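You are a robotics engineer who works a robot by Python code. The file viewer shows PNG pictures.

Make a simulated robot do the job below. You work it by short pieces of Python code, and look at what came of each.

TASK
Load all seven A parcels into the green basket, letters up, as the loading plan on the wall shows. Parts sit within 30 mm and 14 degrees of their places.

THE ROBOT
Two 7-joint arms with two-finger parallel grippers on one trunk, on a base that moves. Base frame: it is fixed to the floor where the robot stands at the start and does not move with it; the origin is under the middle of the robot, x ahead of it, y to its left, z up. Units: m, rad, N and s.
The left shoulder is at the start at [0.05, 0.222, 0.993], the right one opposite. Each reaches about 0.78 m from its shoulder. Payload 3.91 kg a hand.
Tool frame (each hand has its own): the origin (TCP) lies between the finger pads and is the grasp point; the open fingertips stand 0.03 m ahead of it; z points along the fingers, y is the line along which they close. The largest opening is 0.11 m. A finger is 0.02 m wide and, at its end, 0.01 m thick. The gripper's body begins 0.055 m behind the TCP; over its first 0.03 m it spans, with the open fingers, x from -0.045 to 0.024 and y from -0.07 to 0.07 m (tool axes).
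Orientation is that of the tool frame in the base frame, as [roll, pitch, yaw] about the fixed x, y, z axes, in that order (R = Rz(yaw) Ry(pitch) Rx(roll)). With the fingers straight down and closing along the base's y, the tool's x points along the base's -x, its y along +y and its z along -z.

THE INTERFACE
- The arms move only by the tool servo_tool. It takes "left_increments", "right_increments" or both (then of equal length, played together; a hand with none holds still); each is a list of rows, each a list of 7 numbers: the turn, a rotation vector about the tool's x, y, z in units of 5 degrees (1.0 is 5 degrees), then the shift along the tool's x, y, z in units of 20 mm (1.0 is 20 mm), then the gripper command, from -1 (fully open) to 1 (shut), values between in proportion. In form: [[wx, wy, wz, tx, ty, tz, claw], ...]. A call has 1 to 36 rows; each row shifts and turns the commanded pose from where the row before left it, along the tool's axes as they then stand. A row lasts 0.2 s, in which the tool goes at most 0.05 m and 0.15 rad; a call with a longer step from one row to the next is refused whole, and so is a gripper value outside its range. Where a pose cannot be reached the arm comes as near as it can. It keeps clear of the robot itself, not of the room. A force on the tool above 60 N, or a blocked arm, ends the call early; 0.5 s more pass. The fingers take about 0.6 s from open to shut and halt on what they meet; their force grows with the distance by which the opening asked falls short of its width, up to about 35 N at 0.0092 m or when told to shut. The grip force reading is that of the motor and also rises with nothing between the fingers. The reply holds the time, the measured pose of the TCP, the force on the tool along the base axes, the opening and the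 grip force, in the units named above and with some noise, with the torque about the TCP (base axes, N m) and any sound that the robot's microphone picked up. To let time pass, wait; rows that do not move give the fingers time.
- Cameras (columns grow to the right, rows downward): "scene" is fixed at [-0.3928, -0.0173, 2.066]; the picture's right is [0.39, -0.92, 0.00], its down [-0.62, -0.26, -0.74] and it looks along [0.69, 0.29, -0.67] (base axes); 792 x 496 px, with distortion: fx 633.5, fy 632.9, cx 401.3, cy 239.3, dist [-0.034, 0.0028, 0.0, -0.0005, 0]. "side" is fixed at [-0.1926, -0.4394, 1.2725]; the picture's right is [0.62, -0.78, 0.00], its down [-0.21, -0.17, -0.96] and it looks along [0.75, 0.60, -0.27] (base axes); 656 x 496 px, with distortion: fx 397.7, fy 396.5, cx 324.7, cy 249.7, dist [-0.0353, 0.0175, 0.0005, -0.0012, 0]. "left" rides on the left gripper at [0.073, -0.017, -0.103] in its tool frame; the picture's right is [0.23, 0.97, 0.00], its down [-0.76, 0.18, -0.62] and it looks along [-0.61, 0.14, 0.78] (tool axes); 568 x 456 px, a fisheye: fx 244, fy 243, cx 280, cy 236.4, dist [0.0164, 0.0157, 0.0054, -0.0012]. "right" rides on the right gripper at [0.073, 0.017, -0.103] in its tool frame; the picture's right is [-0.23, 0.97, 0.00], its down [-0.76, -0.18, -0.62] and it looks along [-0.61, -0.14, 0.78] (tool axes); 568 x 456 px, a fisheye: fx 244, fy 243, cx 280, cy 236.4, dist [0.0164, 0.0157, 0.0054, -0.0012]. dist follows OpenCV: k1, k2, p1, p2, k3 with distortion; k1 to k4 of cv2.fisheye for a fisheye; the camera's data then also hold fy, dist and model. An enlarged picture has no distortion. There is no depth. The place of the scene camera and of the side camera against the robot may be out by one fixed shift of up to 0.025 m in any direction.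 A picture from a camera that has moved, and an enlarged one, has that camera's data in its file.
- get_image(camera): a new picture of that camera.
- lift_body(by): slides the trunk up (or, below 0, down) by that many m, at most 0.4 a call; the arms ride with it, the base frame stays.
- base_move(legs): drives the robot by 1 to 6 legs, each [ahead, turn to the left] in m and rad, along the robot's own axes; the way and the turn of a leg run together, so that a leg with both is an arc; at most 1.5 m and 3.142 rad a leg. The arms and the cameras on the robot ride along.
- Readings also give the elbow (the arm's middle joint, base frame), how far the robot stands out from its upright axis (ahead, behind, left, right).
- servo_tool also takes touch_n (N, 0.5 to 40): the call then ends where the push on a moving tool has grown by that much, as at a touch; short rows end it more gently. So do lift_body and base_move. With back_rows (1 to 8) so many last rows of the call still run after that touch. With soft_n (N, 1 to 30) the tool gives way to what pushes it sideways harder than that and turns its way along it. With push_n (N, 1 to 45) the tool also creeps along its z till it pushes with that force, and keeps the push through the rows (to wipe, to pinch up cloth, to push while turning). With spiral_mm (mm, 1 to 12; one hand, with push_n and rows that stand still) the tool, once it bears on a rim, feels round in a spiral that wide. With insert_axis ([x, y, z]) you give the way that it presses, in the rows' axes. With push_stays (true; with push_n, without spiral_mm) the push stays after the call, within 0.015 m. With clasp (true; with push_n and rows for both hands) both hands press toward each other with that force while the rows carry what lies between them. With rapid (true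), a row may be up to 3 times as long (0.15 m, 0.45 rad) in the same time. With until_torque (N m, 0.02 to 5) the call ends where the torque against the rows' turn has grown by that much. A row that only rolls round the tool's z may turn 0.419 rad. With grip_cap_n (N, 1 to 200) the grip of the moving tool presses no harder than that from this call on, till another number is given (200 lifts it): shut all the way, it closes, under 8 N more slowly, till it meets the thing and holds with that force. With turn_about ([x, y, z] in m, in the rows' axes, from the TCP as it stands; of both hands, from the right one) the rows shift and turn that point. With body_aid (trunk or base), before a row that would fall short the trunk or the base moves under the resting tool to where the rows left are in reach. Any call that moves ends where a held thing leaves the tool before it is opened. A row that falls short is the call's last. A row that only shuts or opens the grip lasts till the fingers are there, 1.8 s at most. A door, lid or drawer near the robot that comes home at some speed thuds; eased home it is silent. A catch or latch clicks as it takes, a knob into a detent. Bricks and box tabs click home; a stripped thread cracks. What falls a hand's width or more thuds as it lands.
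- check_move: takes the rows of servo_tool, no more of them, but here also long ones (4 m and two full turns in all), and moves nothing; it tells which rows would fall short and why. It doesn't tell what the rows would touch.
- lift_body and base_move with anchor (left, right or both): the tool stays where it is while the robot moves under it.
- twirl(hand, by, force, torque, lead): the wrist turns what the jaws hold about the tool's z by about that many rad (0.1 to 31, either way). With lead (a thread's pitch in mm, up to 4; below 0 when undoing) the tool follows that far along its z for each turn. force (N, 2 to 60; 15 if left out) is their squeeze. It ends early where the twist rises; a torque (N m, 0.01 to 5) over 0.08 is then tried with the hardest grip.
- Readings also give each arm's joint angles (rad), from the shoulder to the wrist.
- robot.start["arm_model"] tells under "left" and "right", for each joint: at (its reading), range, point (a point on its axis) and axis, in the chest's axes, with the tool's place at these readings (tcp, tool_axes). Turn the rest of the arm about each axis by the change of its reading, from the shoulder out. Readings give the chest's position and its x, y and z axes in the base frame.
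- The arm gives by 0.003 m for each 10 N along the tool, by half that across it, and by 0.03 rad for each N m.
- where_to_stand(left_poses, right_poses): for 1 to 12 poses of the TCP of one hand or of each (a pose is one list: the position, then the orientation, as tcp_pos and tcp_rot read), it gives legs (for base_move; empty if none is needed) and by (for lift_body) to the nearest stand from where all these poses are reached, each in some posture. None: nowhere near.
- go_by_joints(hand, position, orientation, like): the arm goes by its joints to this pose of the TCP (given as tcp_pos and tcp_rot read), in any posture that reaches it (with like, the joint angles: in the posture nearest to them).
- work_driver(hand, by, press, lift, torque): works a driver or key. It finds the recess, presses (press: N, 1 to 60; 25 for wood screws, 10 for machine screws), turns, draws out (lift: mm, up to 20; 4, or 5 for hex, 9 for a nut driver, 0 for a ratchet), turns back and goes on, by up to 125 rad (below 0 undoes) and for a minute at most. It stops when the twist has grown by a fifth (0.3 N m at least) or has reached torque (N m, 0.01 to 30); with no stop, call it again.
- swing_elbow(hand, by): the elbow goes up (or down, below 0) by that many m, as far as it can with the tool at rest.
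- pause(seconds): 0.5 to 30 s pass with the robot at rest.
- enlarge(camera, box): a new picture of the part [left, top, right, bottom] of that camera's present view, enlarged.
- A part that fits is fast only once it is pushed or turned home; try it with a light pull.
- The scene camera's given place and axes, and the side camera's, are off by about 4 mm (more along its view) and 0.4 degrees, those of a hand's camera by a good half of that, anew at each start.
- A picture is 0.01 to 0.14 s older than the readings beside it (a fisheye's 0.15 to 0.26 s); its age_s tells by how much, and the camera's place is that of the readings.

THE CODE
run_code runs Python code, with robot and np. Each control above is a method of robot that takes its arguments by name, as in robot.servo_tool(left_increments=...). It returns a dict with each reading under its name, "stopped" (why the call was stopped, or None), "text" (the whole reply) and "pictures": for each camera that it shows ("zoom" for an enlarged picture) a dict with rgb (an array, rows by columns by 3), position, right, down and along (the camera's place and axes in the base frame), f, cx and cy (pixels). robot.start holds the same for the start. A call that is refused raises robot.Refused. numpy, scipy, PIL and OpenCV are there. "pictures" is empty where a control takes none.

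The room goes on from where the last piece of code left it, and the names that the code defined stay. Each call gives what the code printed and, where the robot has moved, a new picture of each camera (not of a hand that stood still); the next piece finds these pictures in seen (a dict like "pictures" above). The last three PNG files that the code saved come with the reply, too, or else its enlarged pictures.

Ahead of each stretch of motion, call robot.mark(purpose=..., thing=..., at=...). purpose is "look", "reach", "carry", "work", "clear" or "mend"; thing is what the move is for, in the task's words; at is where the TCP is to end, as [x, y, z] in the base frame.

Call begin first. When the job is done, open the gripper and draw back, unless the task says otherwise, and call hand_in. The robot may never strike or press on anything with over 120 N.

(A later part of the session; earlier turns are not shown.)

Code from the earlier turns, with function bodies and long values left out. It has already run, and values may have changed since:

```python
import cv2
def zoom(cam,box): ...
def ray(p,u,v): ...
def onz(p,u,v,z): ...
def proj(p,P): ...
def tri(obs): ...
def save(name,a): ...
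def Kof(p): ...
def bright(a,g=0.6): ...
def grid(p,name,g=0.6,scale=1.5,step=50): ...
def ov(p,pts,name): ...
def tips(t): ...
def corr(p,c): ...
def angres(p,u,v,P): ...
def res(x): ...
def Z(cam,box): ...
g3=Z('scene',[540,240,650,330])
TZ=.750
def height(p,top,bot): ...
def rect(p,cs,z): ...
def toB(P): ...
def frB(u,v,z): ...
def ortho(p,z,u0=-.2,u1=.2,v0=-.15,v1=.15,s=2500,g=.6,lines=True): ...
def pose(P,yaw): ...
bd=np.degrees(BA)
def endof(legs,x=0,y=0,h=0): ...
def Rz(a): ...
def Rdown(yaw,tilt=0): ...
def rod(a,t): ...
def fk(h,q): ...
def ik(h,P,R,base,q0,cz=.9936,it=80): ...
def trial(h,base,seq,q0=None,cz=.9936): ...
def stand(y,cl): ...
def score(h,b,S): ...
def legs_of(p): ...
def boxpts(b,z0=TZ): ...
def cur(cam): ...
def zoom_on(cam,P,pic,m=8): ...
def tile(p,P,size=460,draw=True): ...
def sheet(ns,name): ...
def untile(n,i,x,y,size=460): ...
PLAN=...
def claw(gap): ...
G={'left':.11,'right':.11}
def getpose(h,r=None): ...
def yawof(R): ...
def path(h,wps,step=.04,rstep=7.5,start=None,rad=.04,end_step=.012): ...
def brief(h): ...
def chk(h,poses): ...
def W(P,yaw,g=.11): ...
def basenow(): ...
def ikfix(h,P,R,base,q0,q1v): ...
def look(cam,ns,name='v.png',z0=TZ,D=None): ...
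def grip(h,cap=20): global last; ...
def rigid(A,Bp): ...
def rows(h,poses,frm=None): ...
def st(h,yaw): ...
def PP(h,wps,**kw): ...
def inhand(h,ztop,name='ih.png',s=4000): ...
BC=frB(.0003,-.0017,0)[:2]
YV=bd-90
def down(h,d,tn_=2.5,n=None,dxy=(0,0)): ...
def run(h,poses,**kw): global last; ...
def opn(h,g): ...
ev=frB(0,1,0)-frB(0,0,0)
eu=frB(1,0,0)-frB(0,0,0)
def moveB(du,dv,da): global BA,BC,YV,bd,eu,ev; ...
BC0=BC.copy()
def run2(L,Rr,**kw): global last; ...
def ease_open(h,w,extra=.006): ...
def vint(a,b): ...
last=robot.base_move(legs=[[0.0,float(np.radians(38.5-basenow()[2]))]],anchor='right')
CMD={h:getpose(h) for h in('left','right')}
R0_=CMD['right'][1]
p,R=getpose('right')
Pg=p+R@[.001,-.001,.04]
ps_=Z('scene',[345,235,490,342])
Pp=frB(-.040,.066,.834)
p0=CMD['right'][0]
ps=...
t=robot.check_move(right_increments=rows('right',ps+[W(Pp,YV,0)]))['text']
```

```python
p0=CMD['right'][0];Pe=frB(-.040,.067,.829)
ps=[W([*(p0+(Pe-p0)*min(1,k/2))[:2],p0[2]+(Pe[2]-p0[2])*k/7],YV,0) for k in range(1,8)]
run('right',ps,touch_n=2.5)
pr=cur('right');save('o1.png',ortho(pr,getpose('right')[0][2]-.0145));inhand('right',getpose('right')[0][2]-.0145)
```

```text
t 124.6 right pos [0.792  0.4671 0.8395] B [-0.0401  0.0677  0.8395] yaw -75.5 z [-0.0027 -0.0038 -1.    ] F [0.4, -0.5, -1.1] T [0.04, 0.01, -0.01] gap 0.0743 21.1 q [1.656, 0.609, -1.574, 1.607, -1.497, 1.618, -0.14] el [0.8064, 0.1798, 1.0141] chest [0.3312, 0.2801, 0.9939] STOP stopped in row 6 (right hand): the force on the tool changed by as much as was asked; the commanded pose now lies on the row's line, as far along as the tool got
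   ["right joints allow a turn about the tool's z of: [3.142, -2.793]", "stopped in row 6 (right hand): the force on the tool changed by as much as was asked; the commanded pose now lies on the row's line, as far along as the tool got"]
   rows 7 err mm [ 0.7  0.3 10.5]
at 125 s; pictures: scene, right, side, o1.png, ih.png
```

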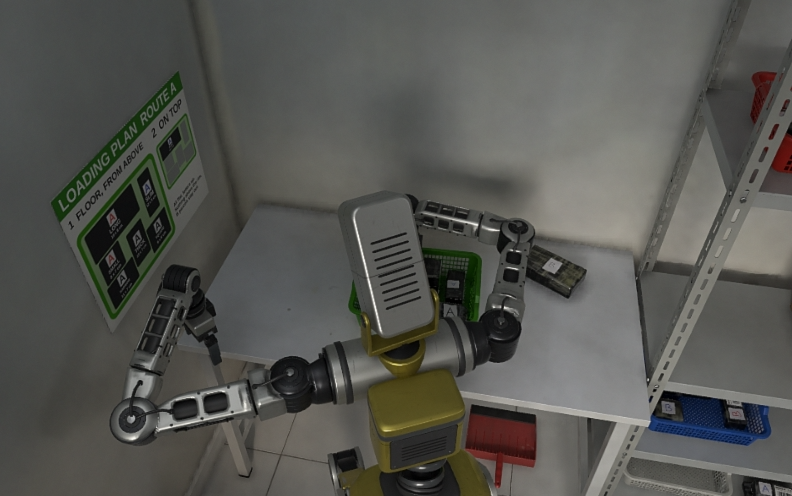

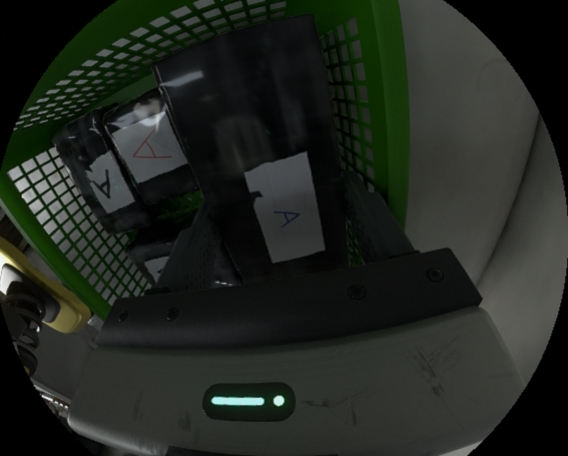

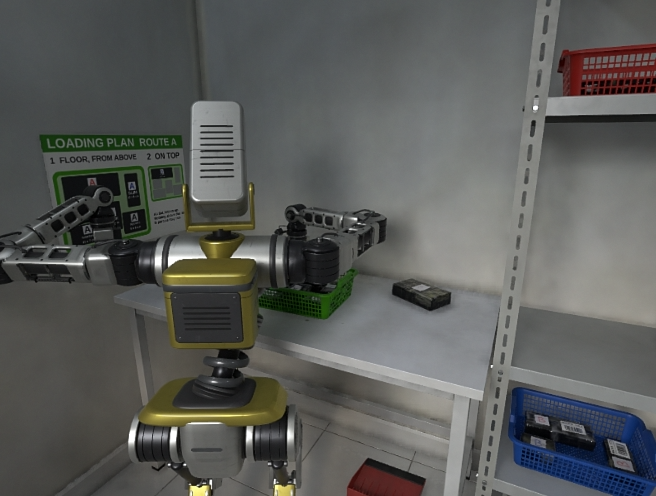

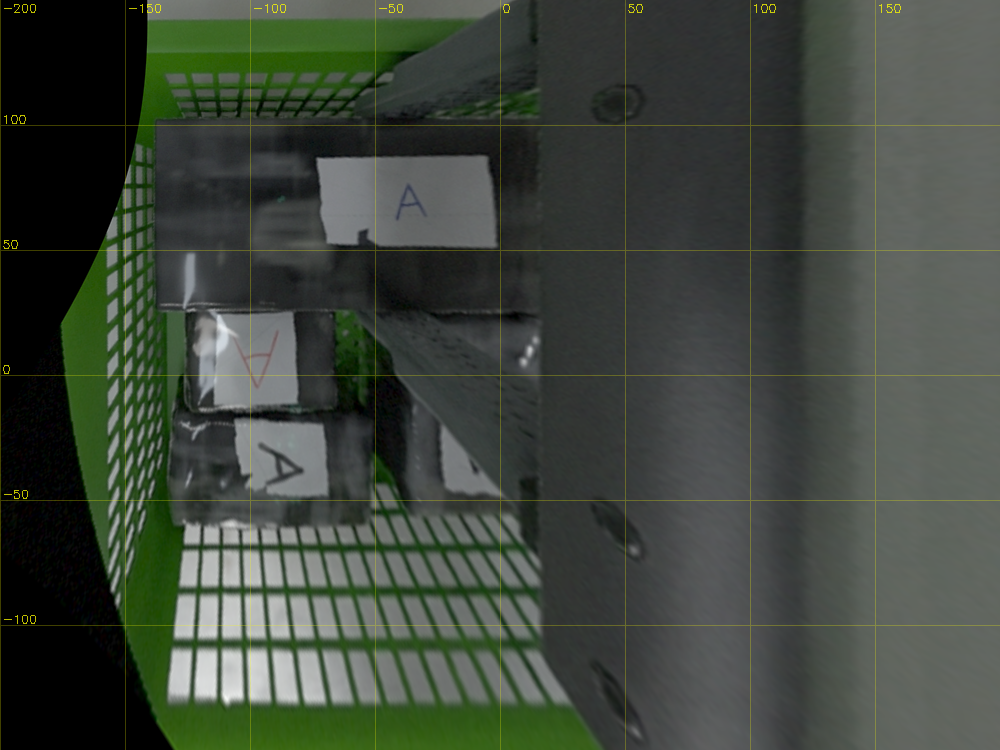

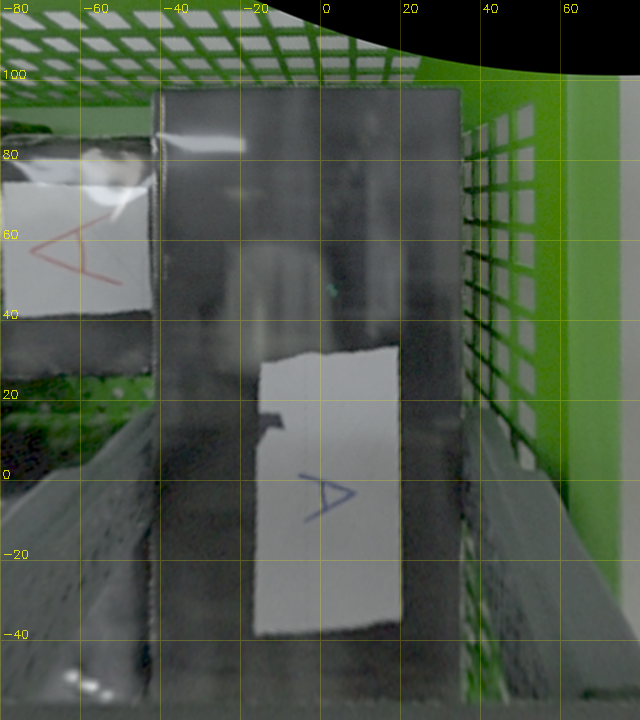

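```python
p=Z('scene',[410,245,490,325]);save('a.png',bright(p['rgb'],.45))
p=Z('side',[255,270,360,325]);save('b.png',bright(p['rgb'],.45))
p=Z('right',[90,50,250,290]);save('c.png',bright(p['rgb'],.45))
```

```text
at 125 s; pictures: a.png, b.png, c.png
```

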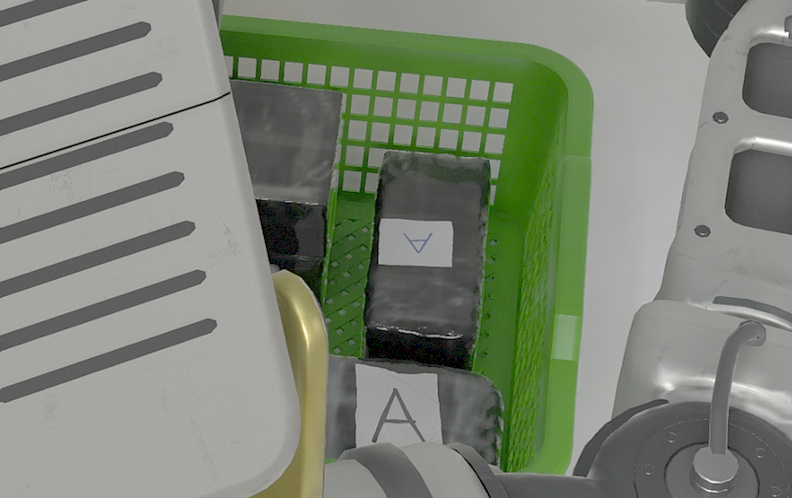

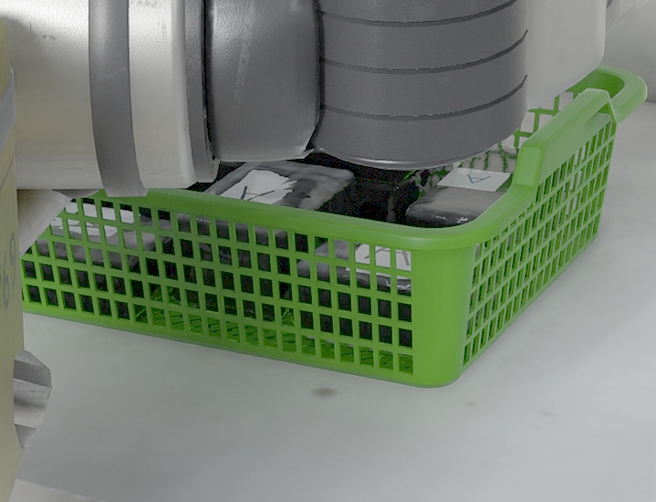

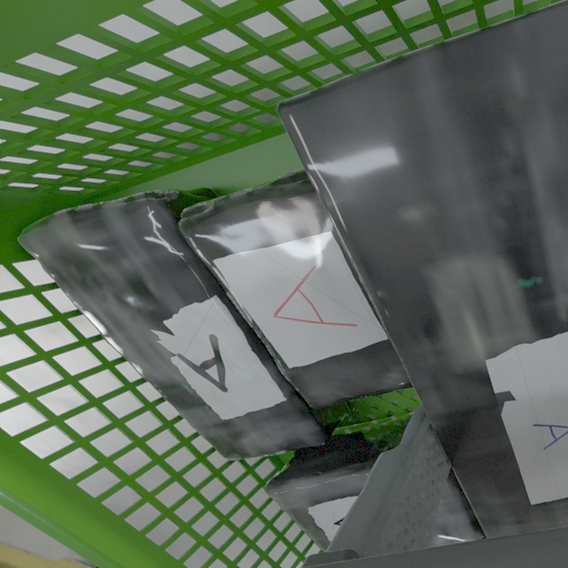

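```python
p0=CMD['right'][0]
robot.mark(purpose='clear',thing='FLAT A parcel',at=list(map(float,frB(.03,.04,.96))))
ease_open('right',.0745,.006)
p=Z('scene',[410,245,490,325]);save('a.png',bright(p['rgb'],.45))
pr=cur('right');save('o1.png',ortho(pr,.825))
for yaw,P in((YV,frB(.03,.02,.975)),(YV,frB(.03,.02,.96)),(-50,frB(.03,.04,.975))):
    chk('right',PP('right',[(p0+[0,0,.09],YV,G['right']),(P,yaw,.11)],rad=.035))
```

```text
t 126.0 right pos [0.7925 0.4668 0.8397] B [-0.0397  0.0681  0.8397] yaw -75.5 z [-0.0013 -0.0014 -1.    ] F [0.3, 0.2, 0.2] T [0.02, 0.04, 0.03] gap 0.0799 0.0 q [1.656, 0.613, -1.573, 1.611, -1.499, 1.614, -0.14] el [0.8028, 0.1768, 1.013] chest [0.3311, 0.2801, 0.994] STOP None
   ["right joints allow a turn about the tool's z of: [3.142, -2.793]"]
   rows 3 err mm [ 1.2 -0.   0.2]
every row is in reach
every row is in reach
every row is in reach
at 126 s; pictures: scene, right, side, a.png, o1.png
```

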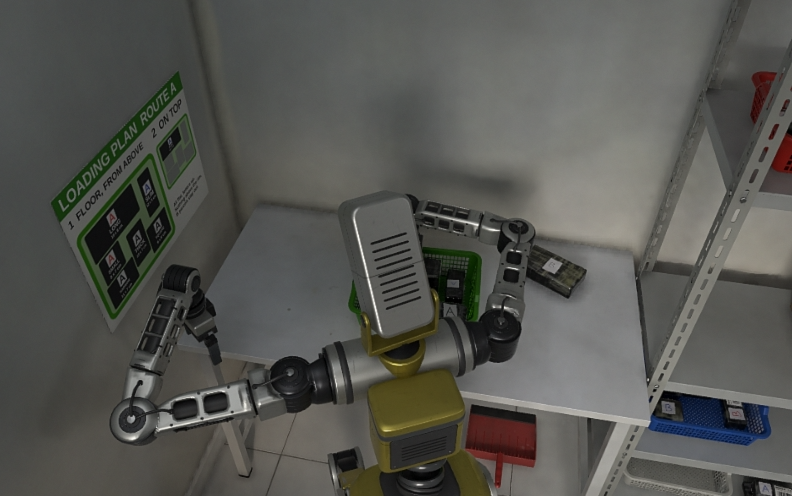

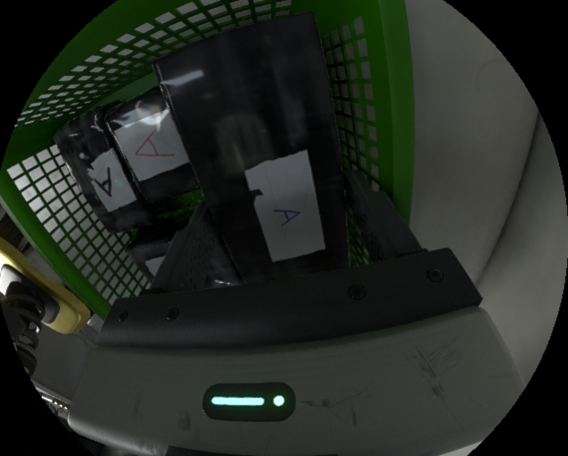

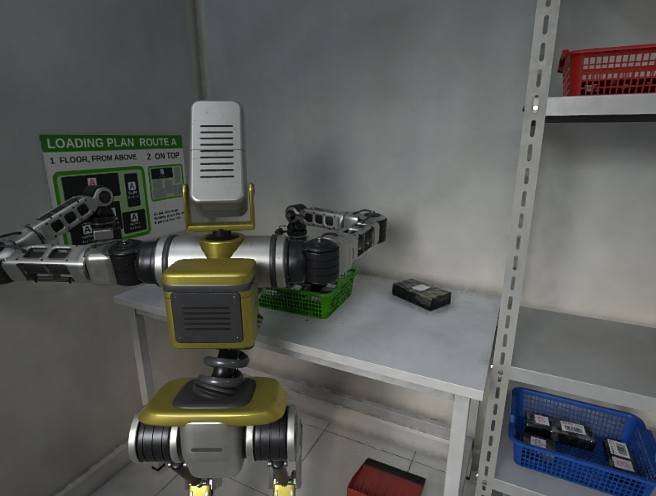

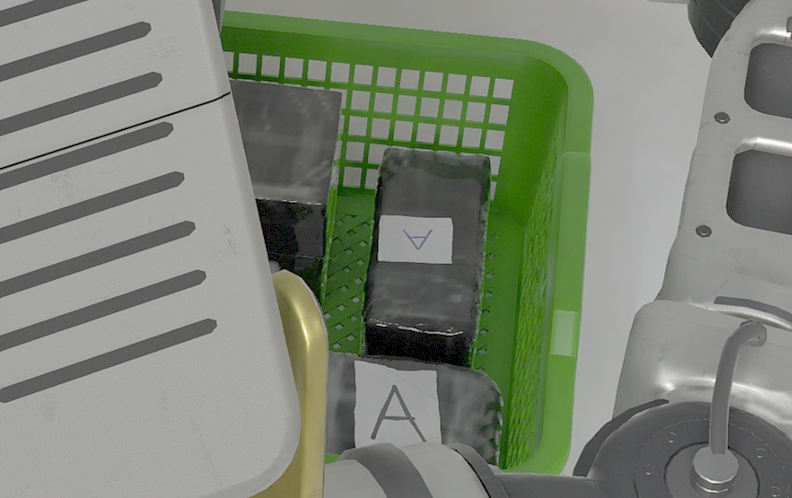

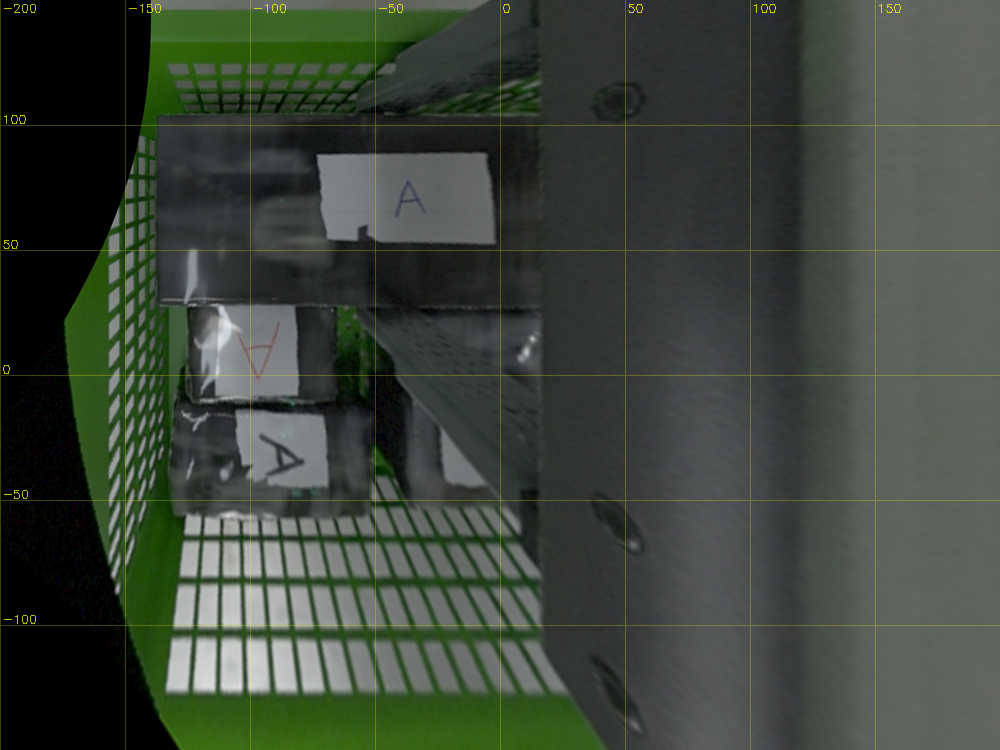

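```python
Pend=frB(.07,.01,.975)
ps=PP('right',[(p0+[0,0,.09],YV,G['right']),(Pend,YV,.11)],rad=.035,end_step=.003)
t=robot.check_move(right_increments=rows('right',ps))['text'];print(t)
if 'every' in t:
    robot.mark(purpose='clear',thing='FLAT A parcel',at=list(map(float,Pend)))
    run('right',ps)
    moveB(0,.003,0)
    pr=cur('right')
    SZ={'long':(.191,.078),'slim':(.052,.117),'small':(.081,.0685),'narrow':(.112,.0655),'thick':(.068,.100),'square':(.094,.077),'flat':(.191,.074)}
    def planview(z,ns,name):
        a=ortho(pr,z,g=.5)
        for n in ns:
            u,v,_=PLAN[n];w,h=SZ[n]
            cv2.rectangle(a,(int((u-w/2+.2)*2500),int((.15-v-h/2)*2500)),(int((u+w/2+.2)*2500),int((.15-v+h/2)*2500)),(255,60,60),1)
        save(name,a)
    planview(.793,['slim','small','narrow','thick','square'],'o1.png');planview(.824,['flat'],'o2.png');planview(.842,[],'o3.png')
```

```text
every row is in reach
t 128.3 right pos [0.7648 0.3459 0.9754] B [0.0704 0.011  0.9754] yaw -75.4 z [ 0.0035  0.0009 -1.    ] F [0.6, -0.9, -0.7] T [0.01, -0.02, 0.0] gap 0.11 0.0 q [1.998, 0.934, -1.51, 1.913, -1.185, 1.857, -0.098] el [0.786, 0.0736, 1.0752] chest [0.331, 0.2785, 0.9949] STOP None
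   ["right joints allow a turn about the tool's z of: [3.142, -2.967]"]
   rows 9 err mm [ 1.1 -0.1  0.4]
at 128 s; pictures: scene, right, side, o1.png, o2.png, o3.png
```

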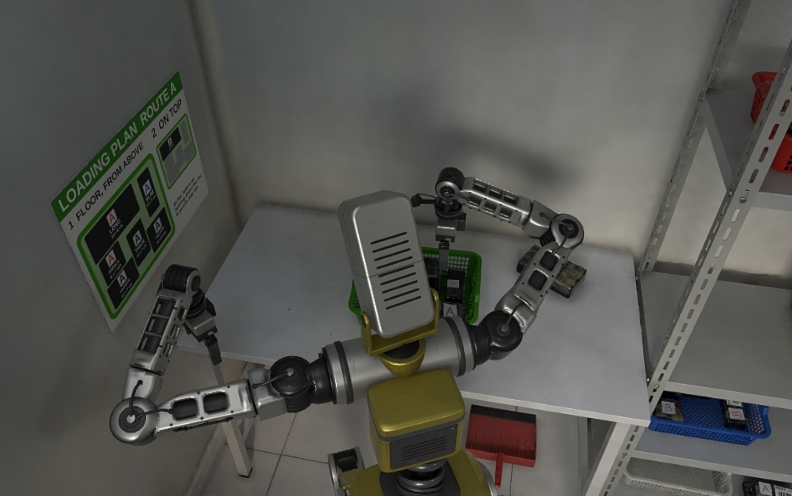

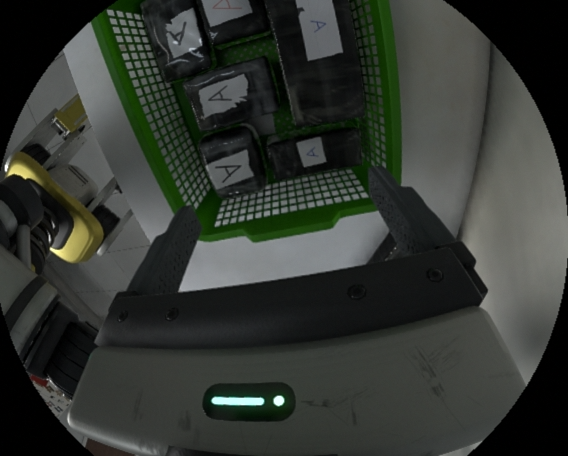

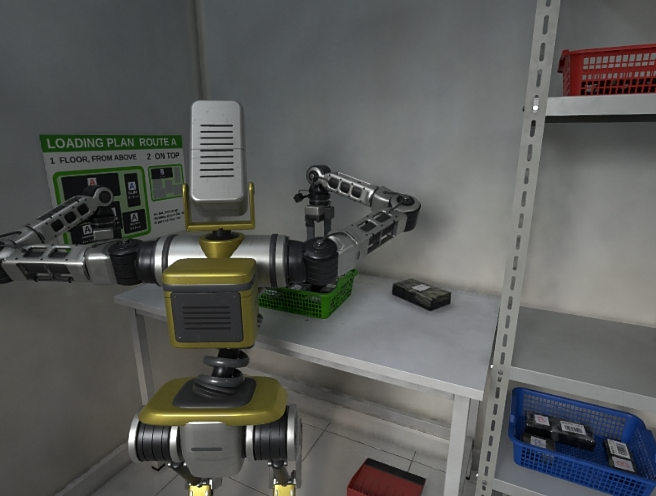

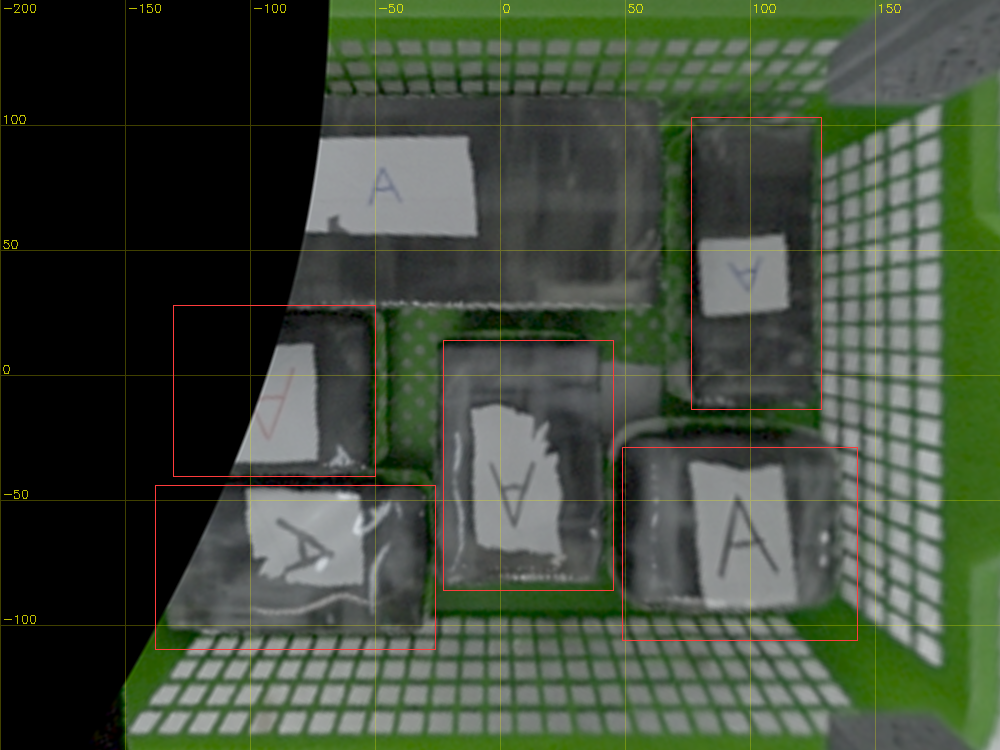

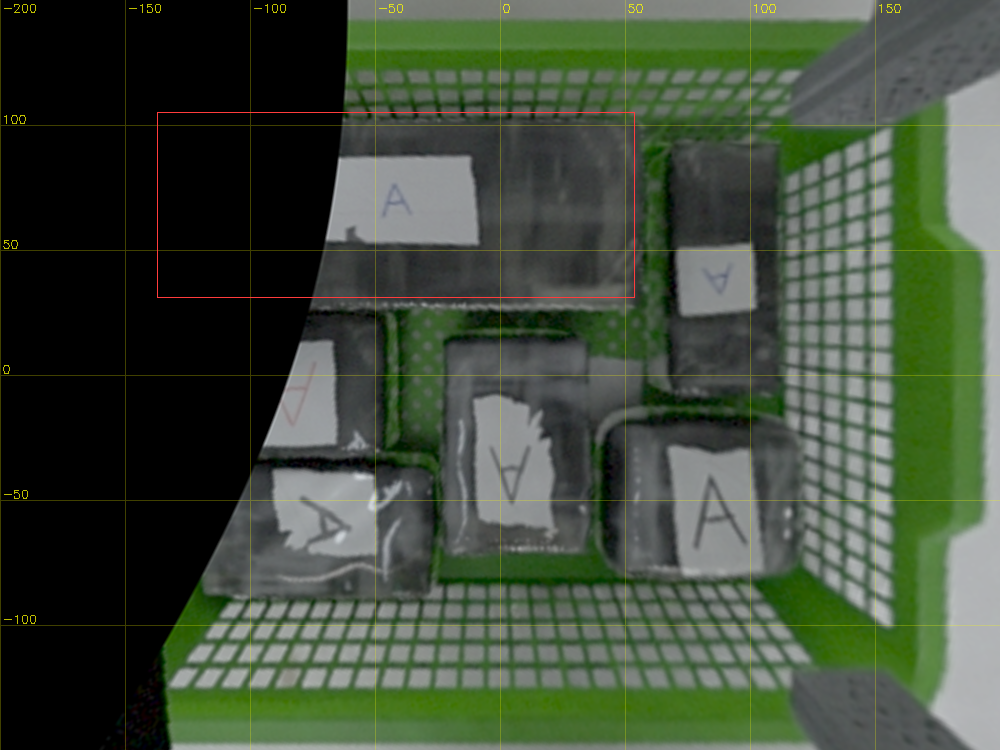

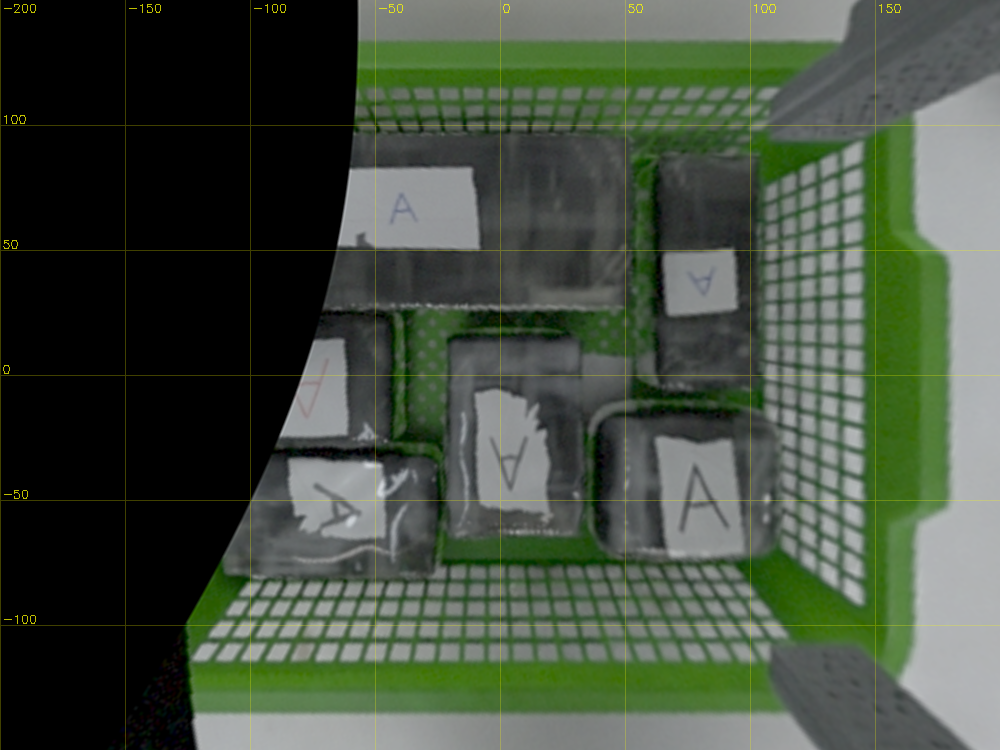

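```python
zs=Z('scene',[410,245,490,325])
# FLAT's right top corners: picked in the scene picture after release, and in the hand camera's top view
for (x_,y_),(u,v) in(((341,91),(.0575,.102)),((327,203),(.0555,.027))):
    q=proj(pr,frB(u,v,.824))[0];P,e=tri([(zs,x_,y_),(pr,*q)]);print(toB(P),e[0])
print('basket shift mm',np.linalg.norm(BC-BC0)*1000)
gB=Z('scene',[540,240,650,330]);save('a.png',np.hstack([bright(g3['rgb']),bright(gB['rgb'])]))
print(last['left_finger_gap'],last['right_finger_gap'])
```

```text
[0.0549 0.0994 0.8312] 0.0009022775928365468
[0.0544 0.0271 0.8308] 0.0005235571197902602
basket shift mm 3.501031332119862
0.1097 0.11
at 128 s; pictures: a.png
```

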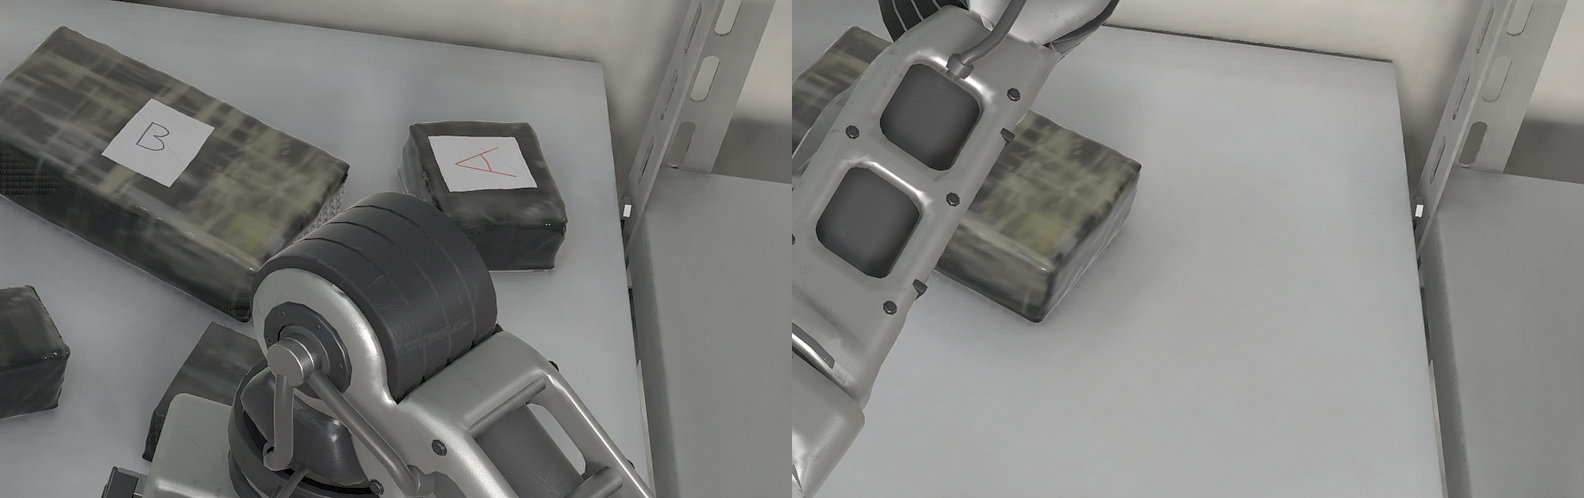

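Request:
hand_in()

```text
Handed in.
```

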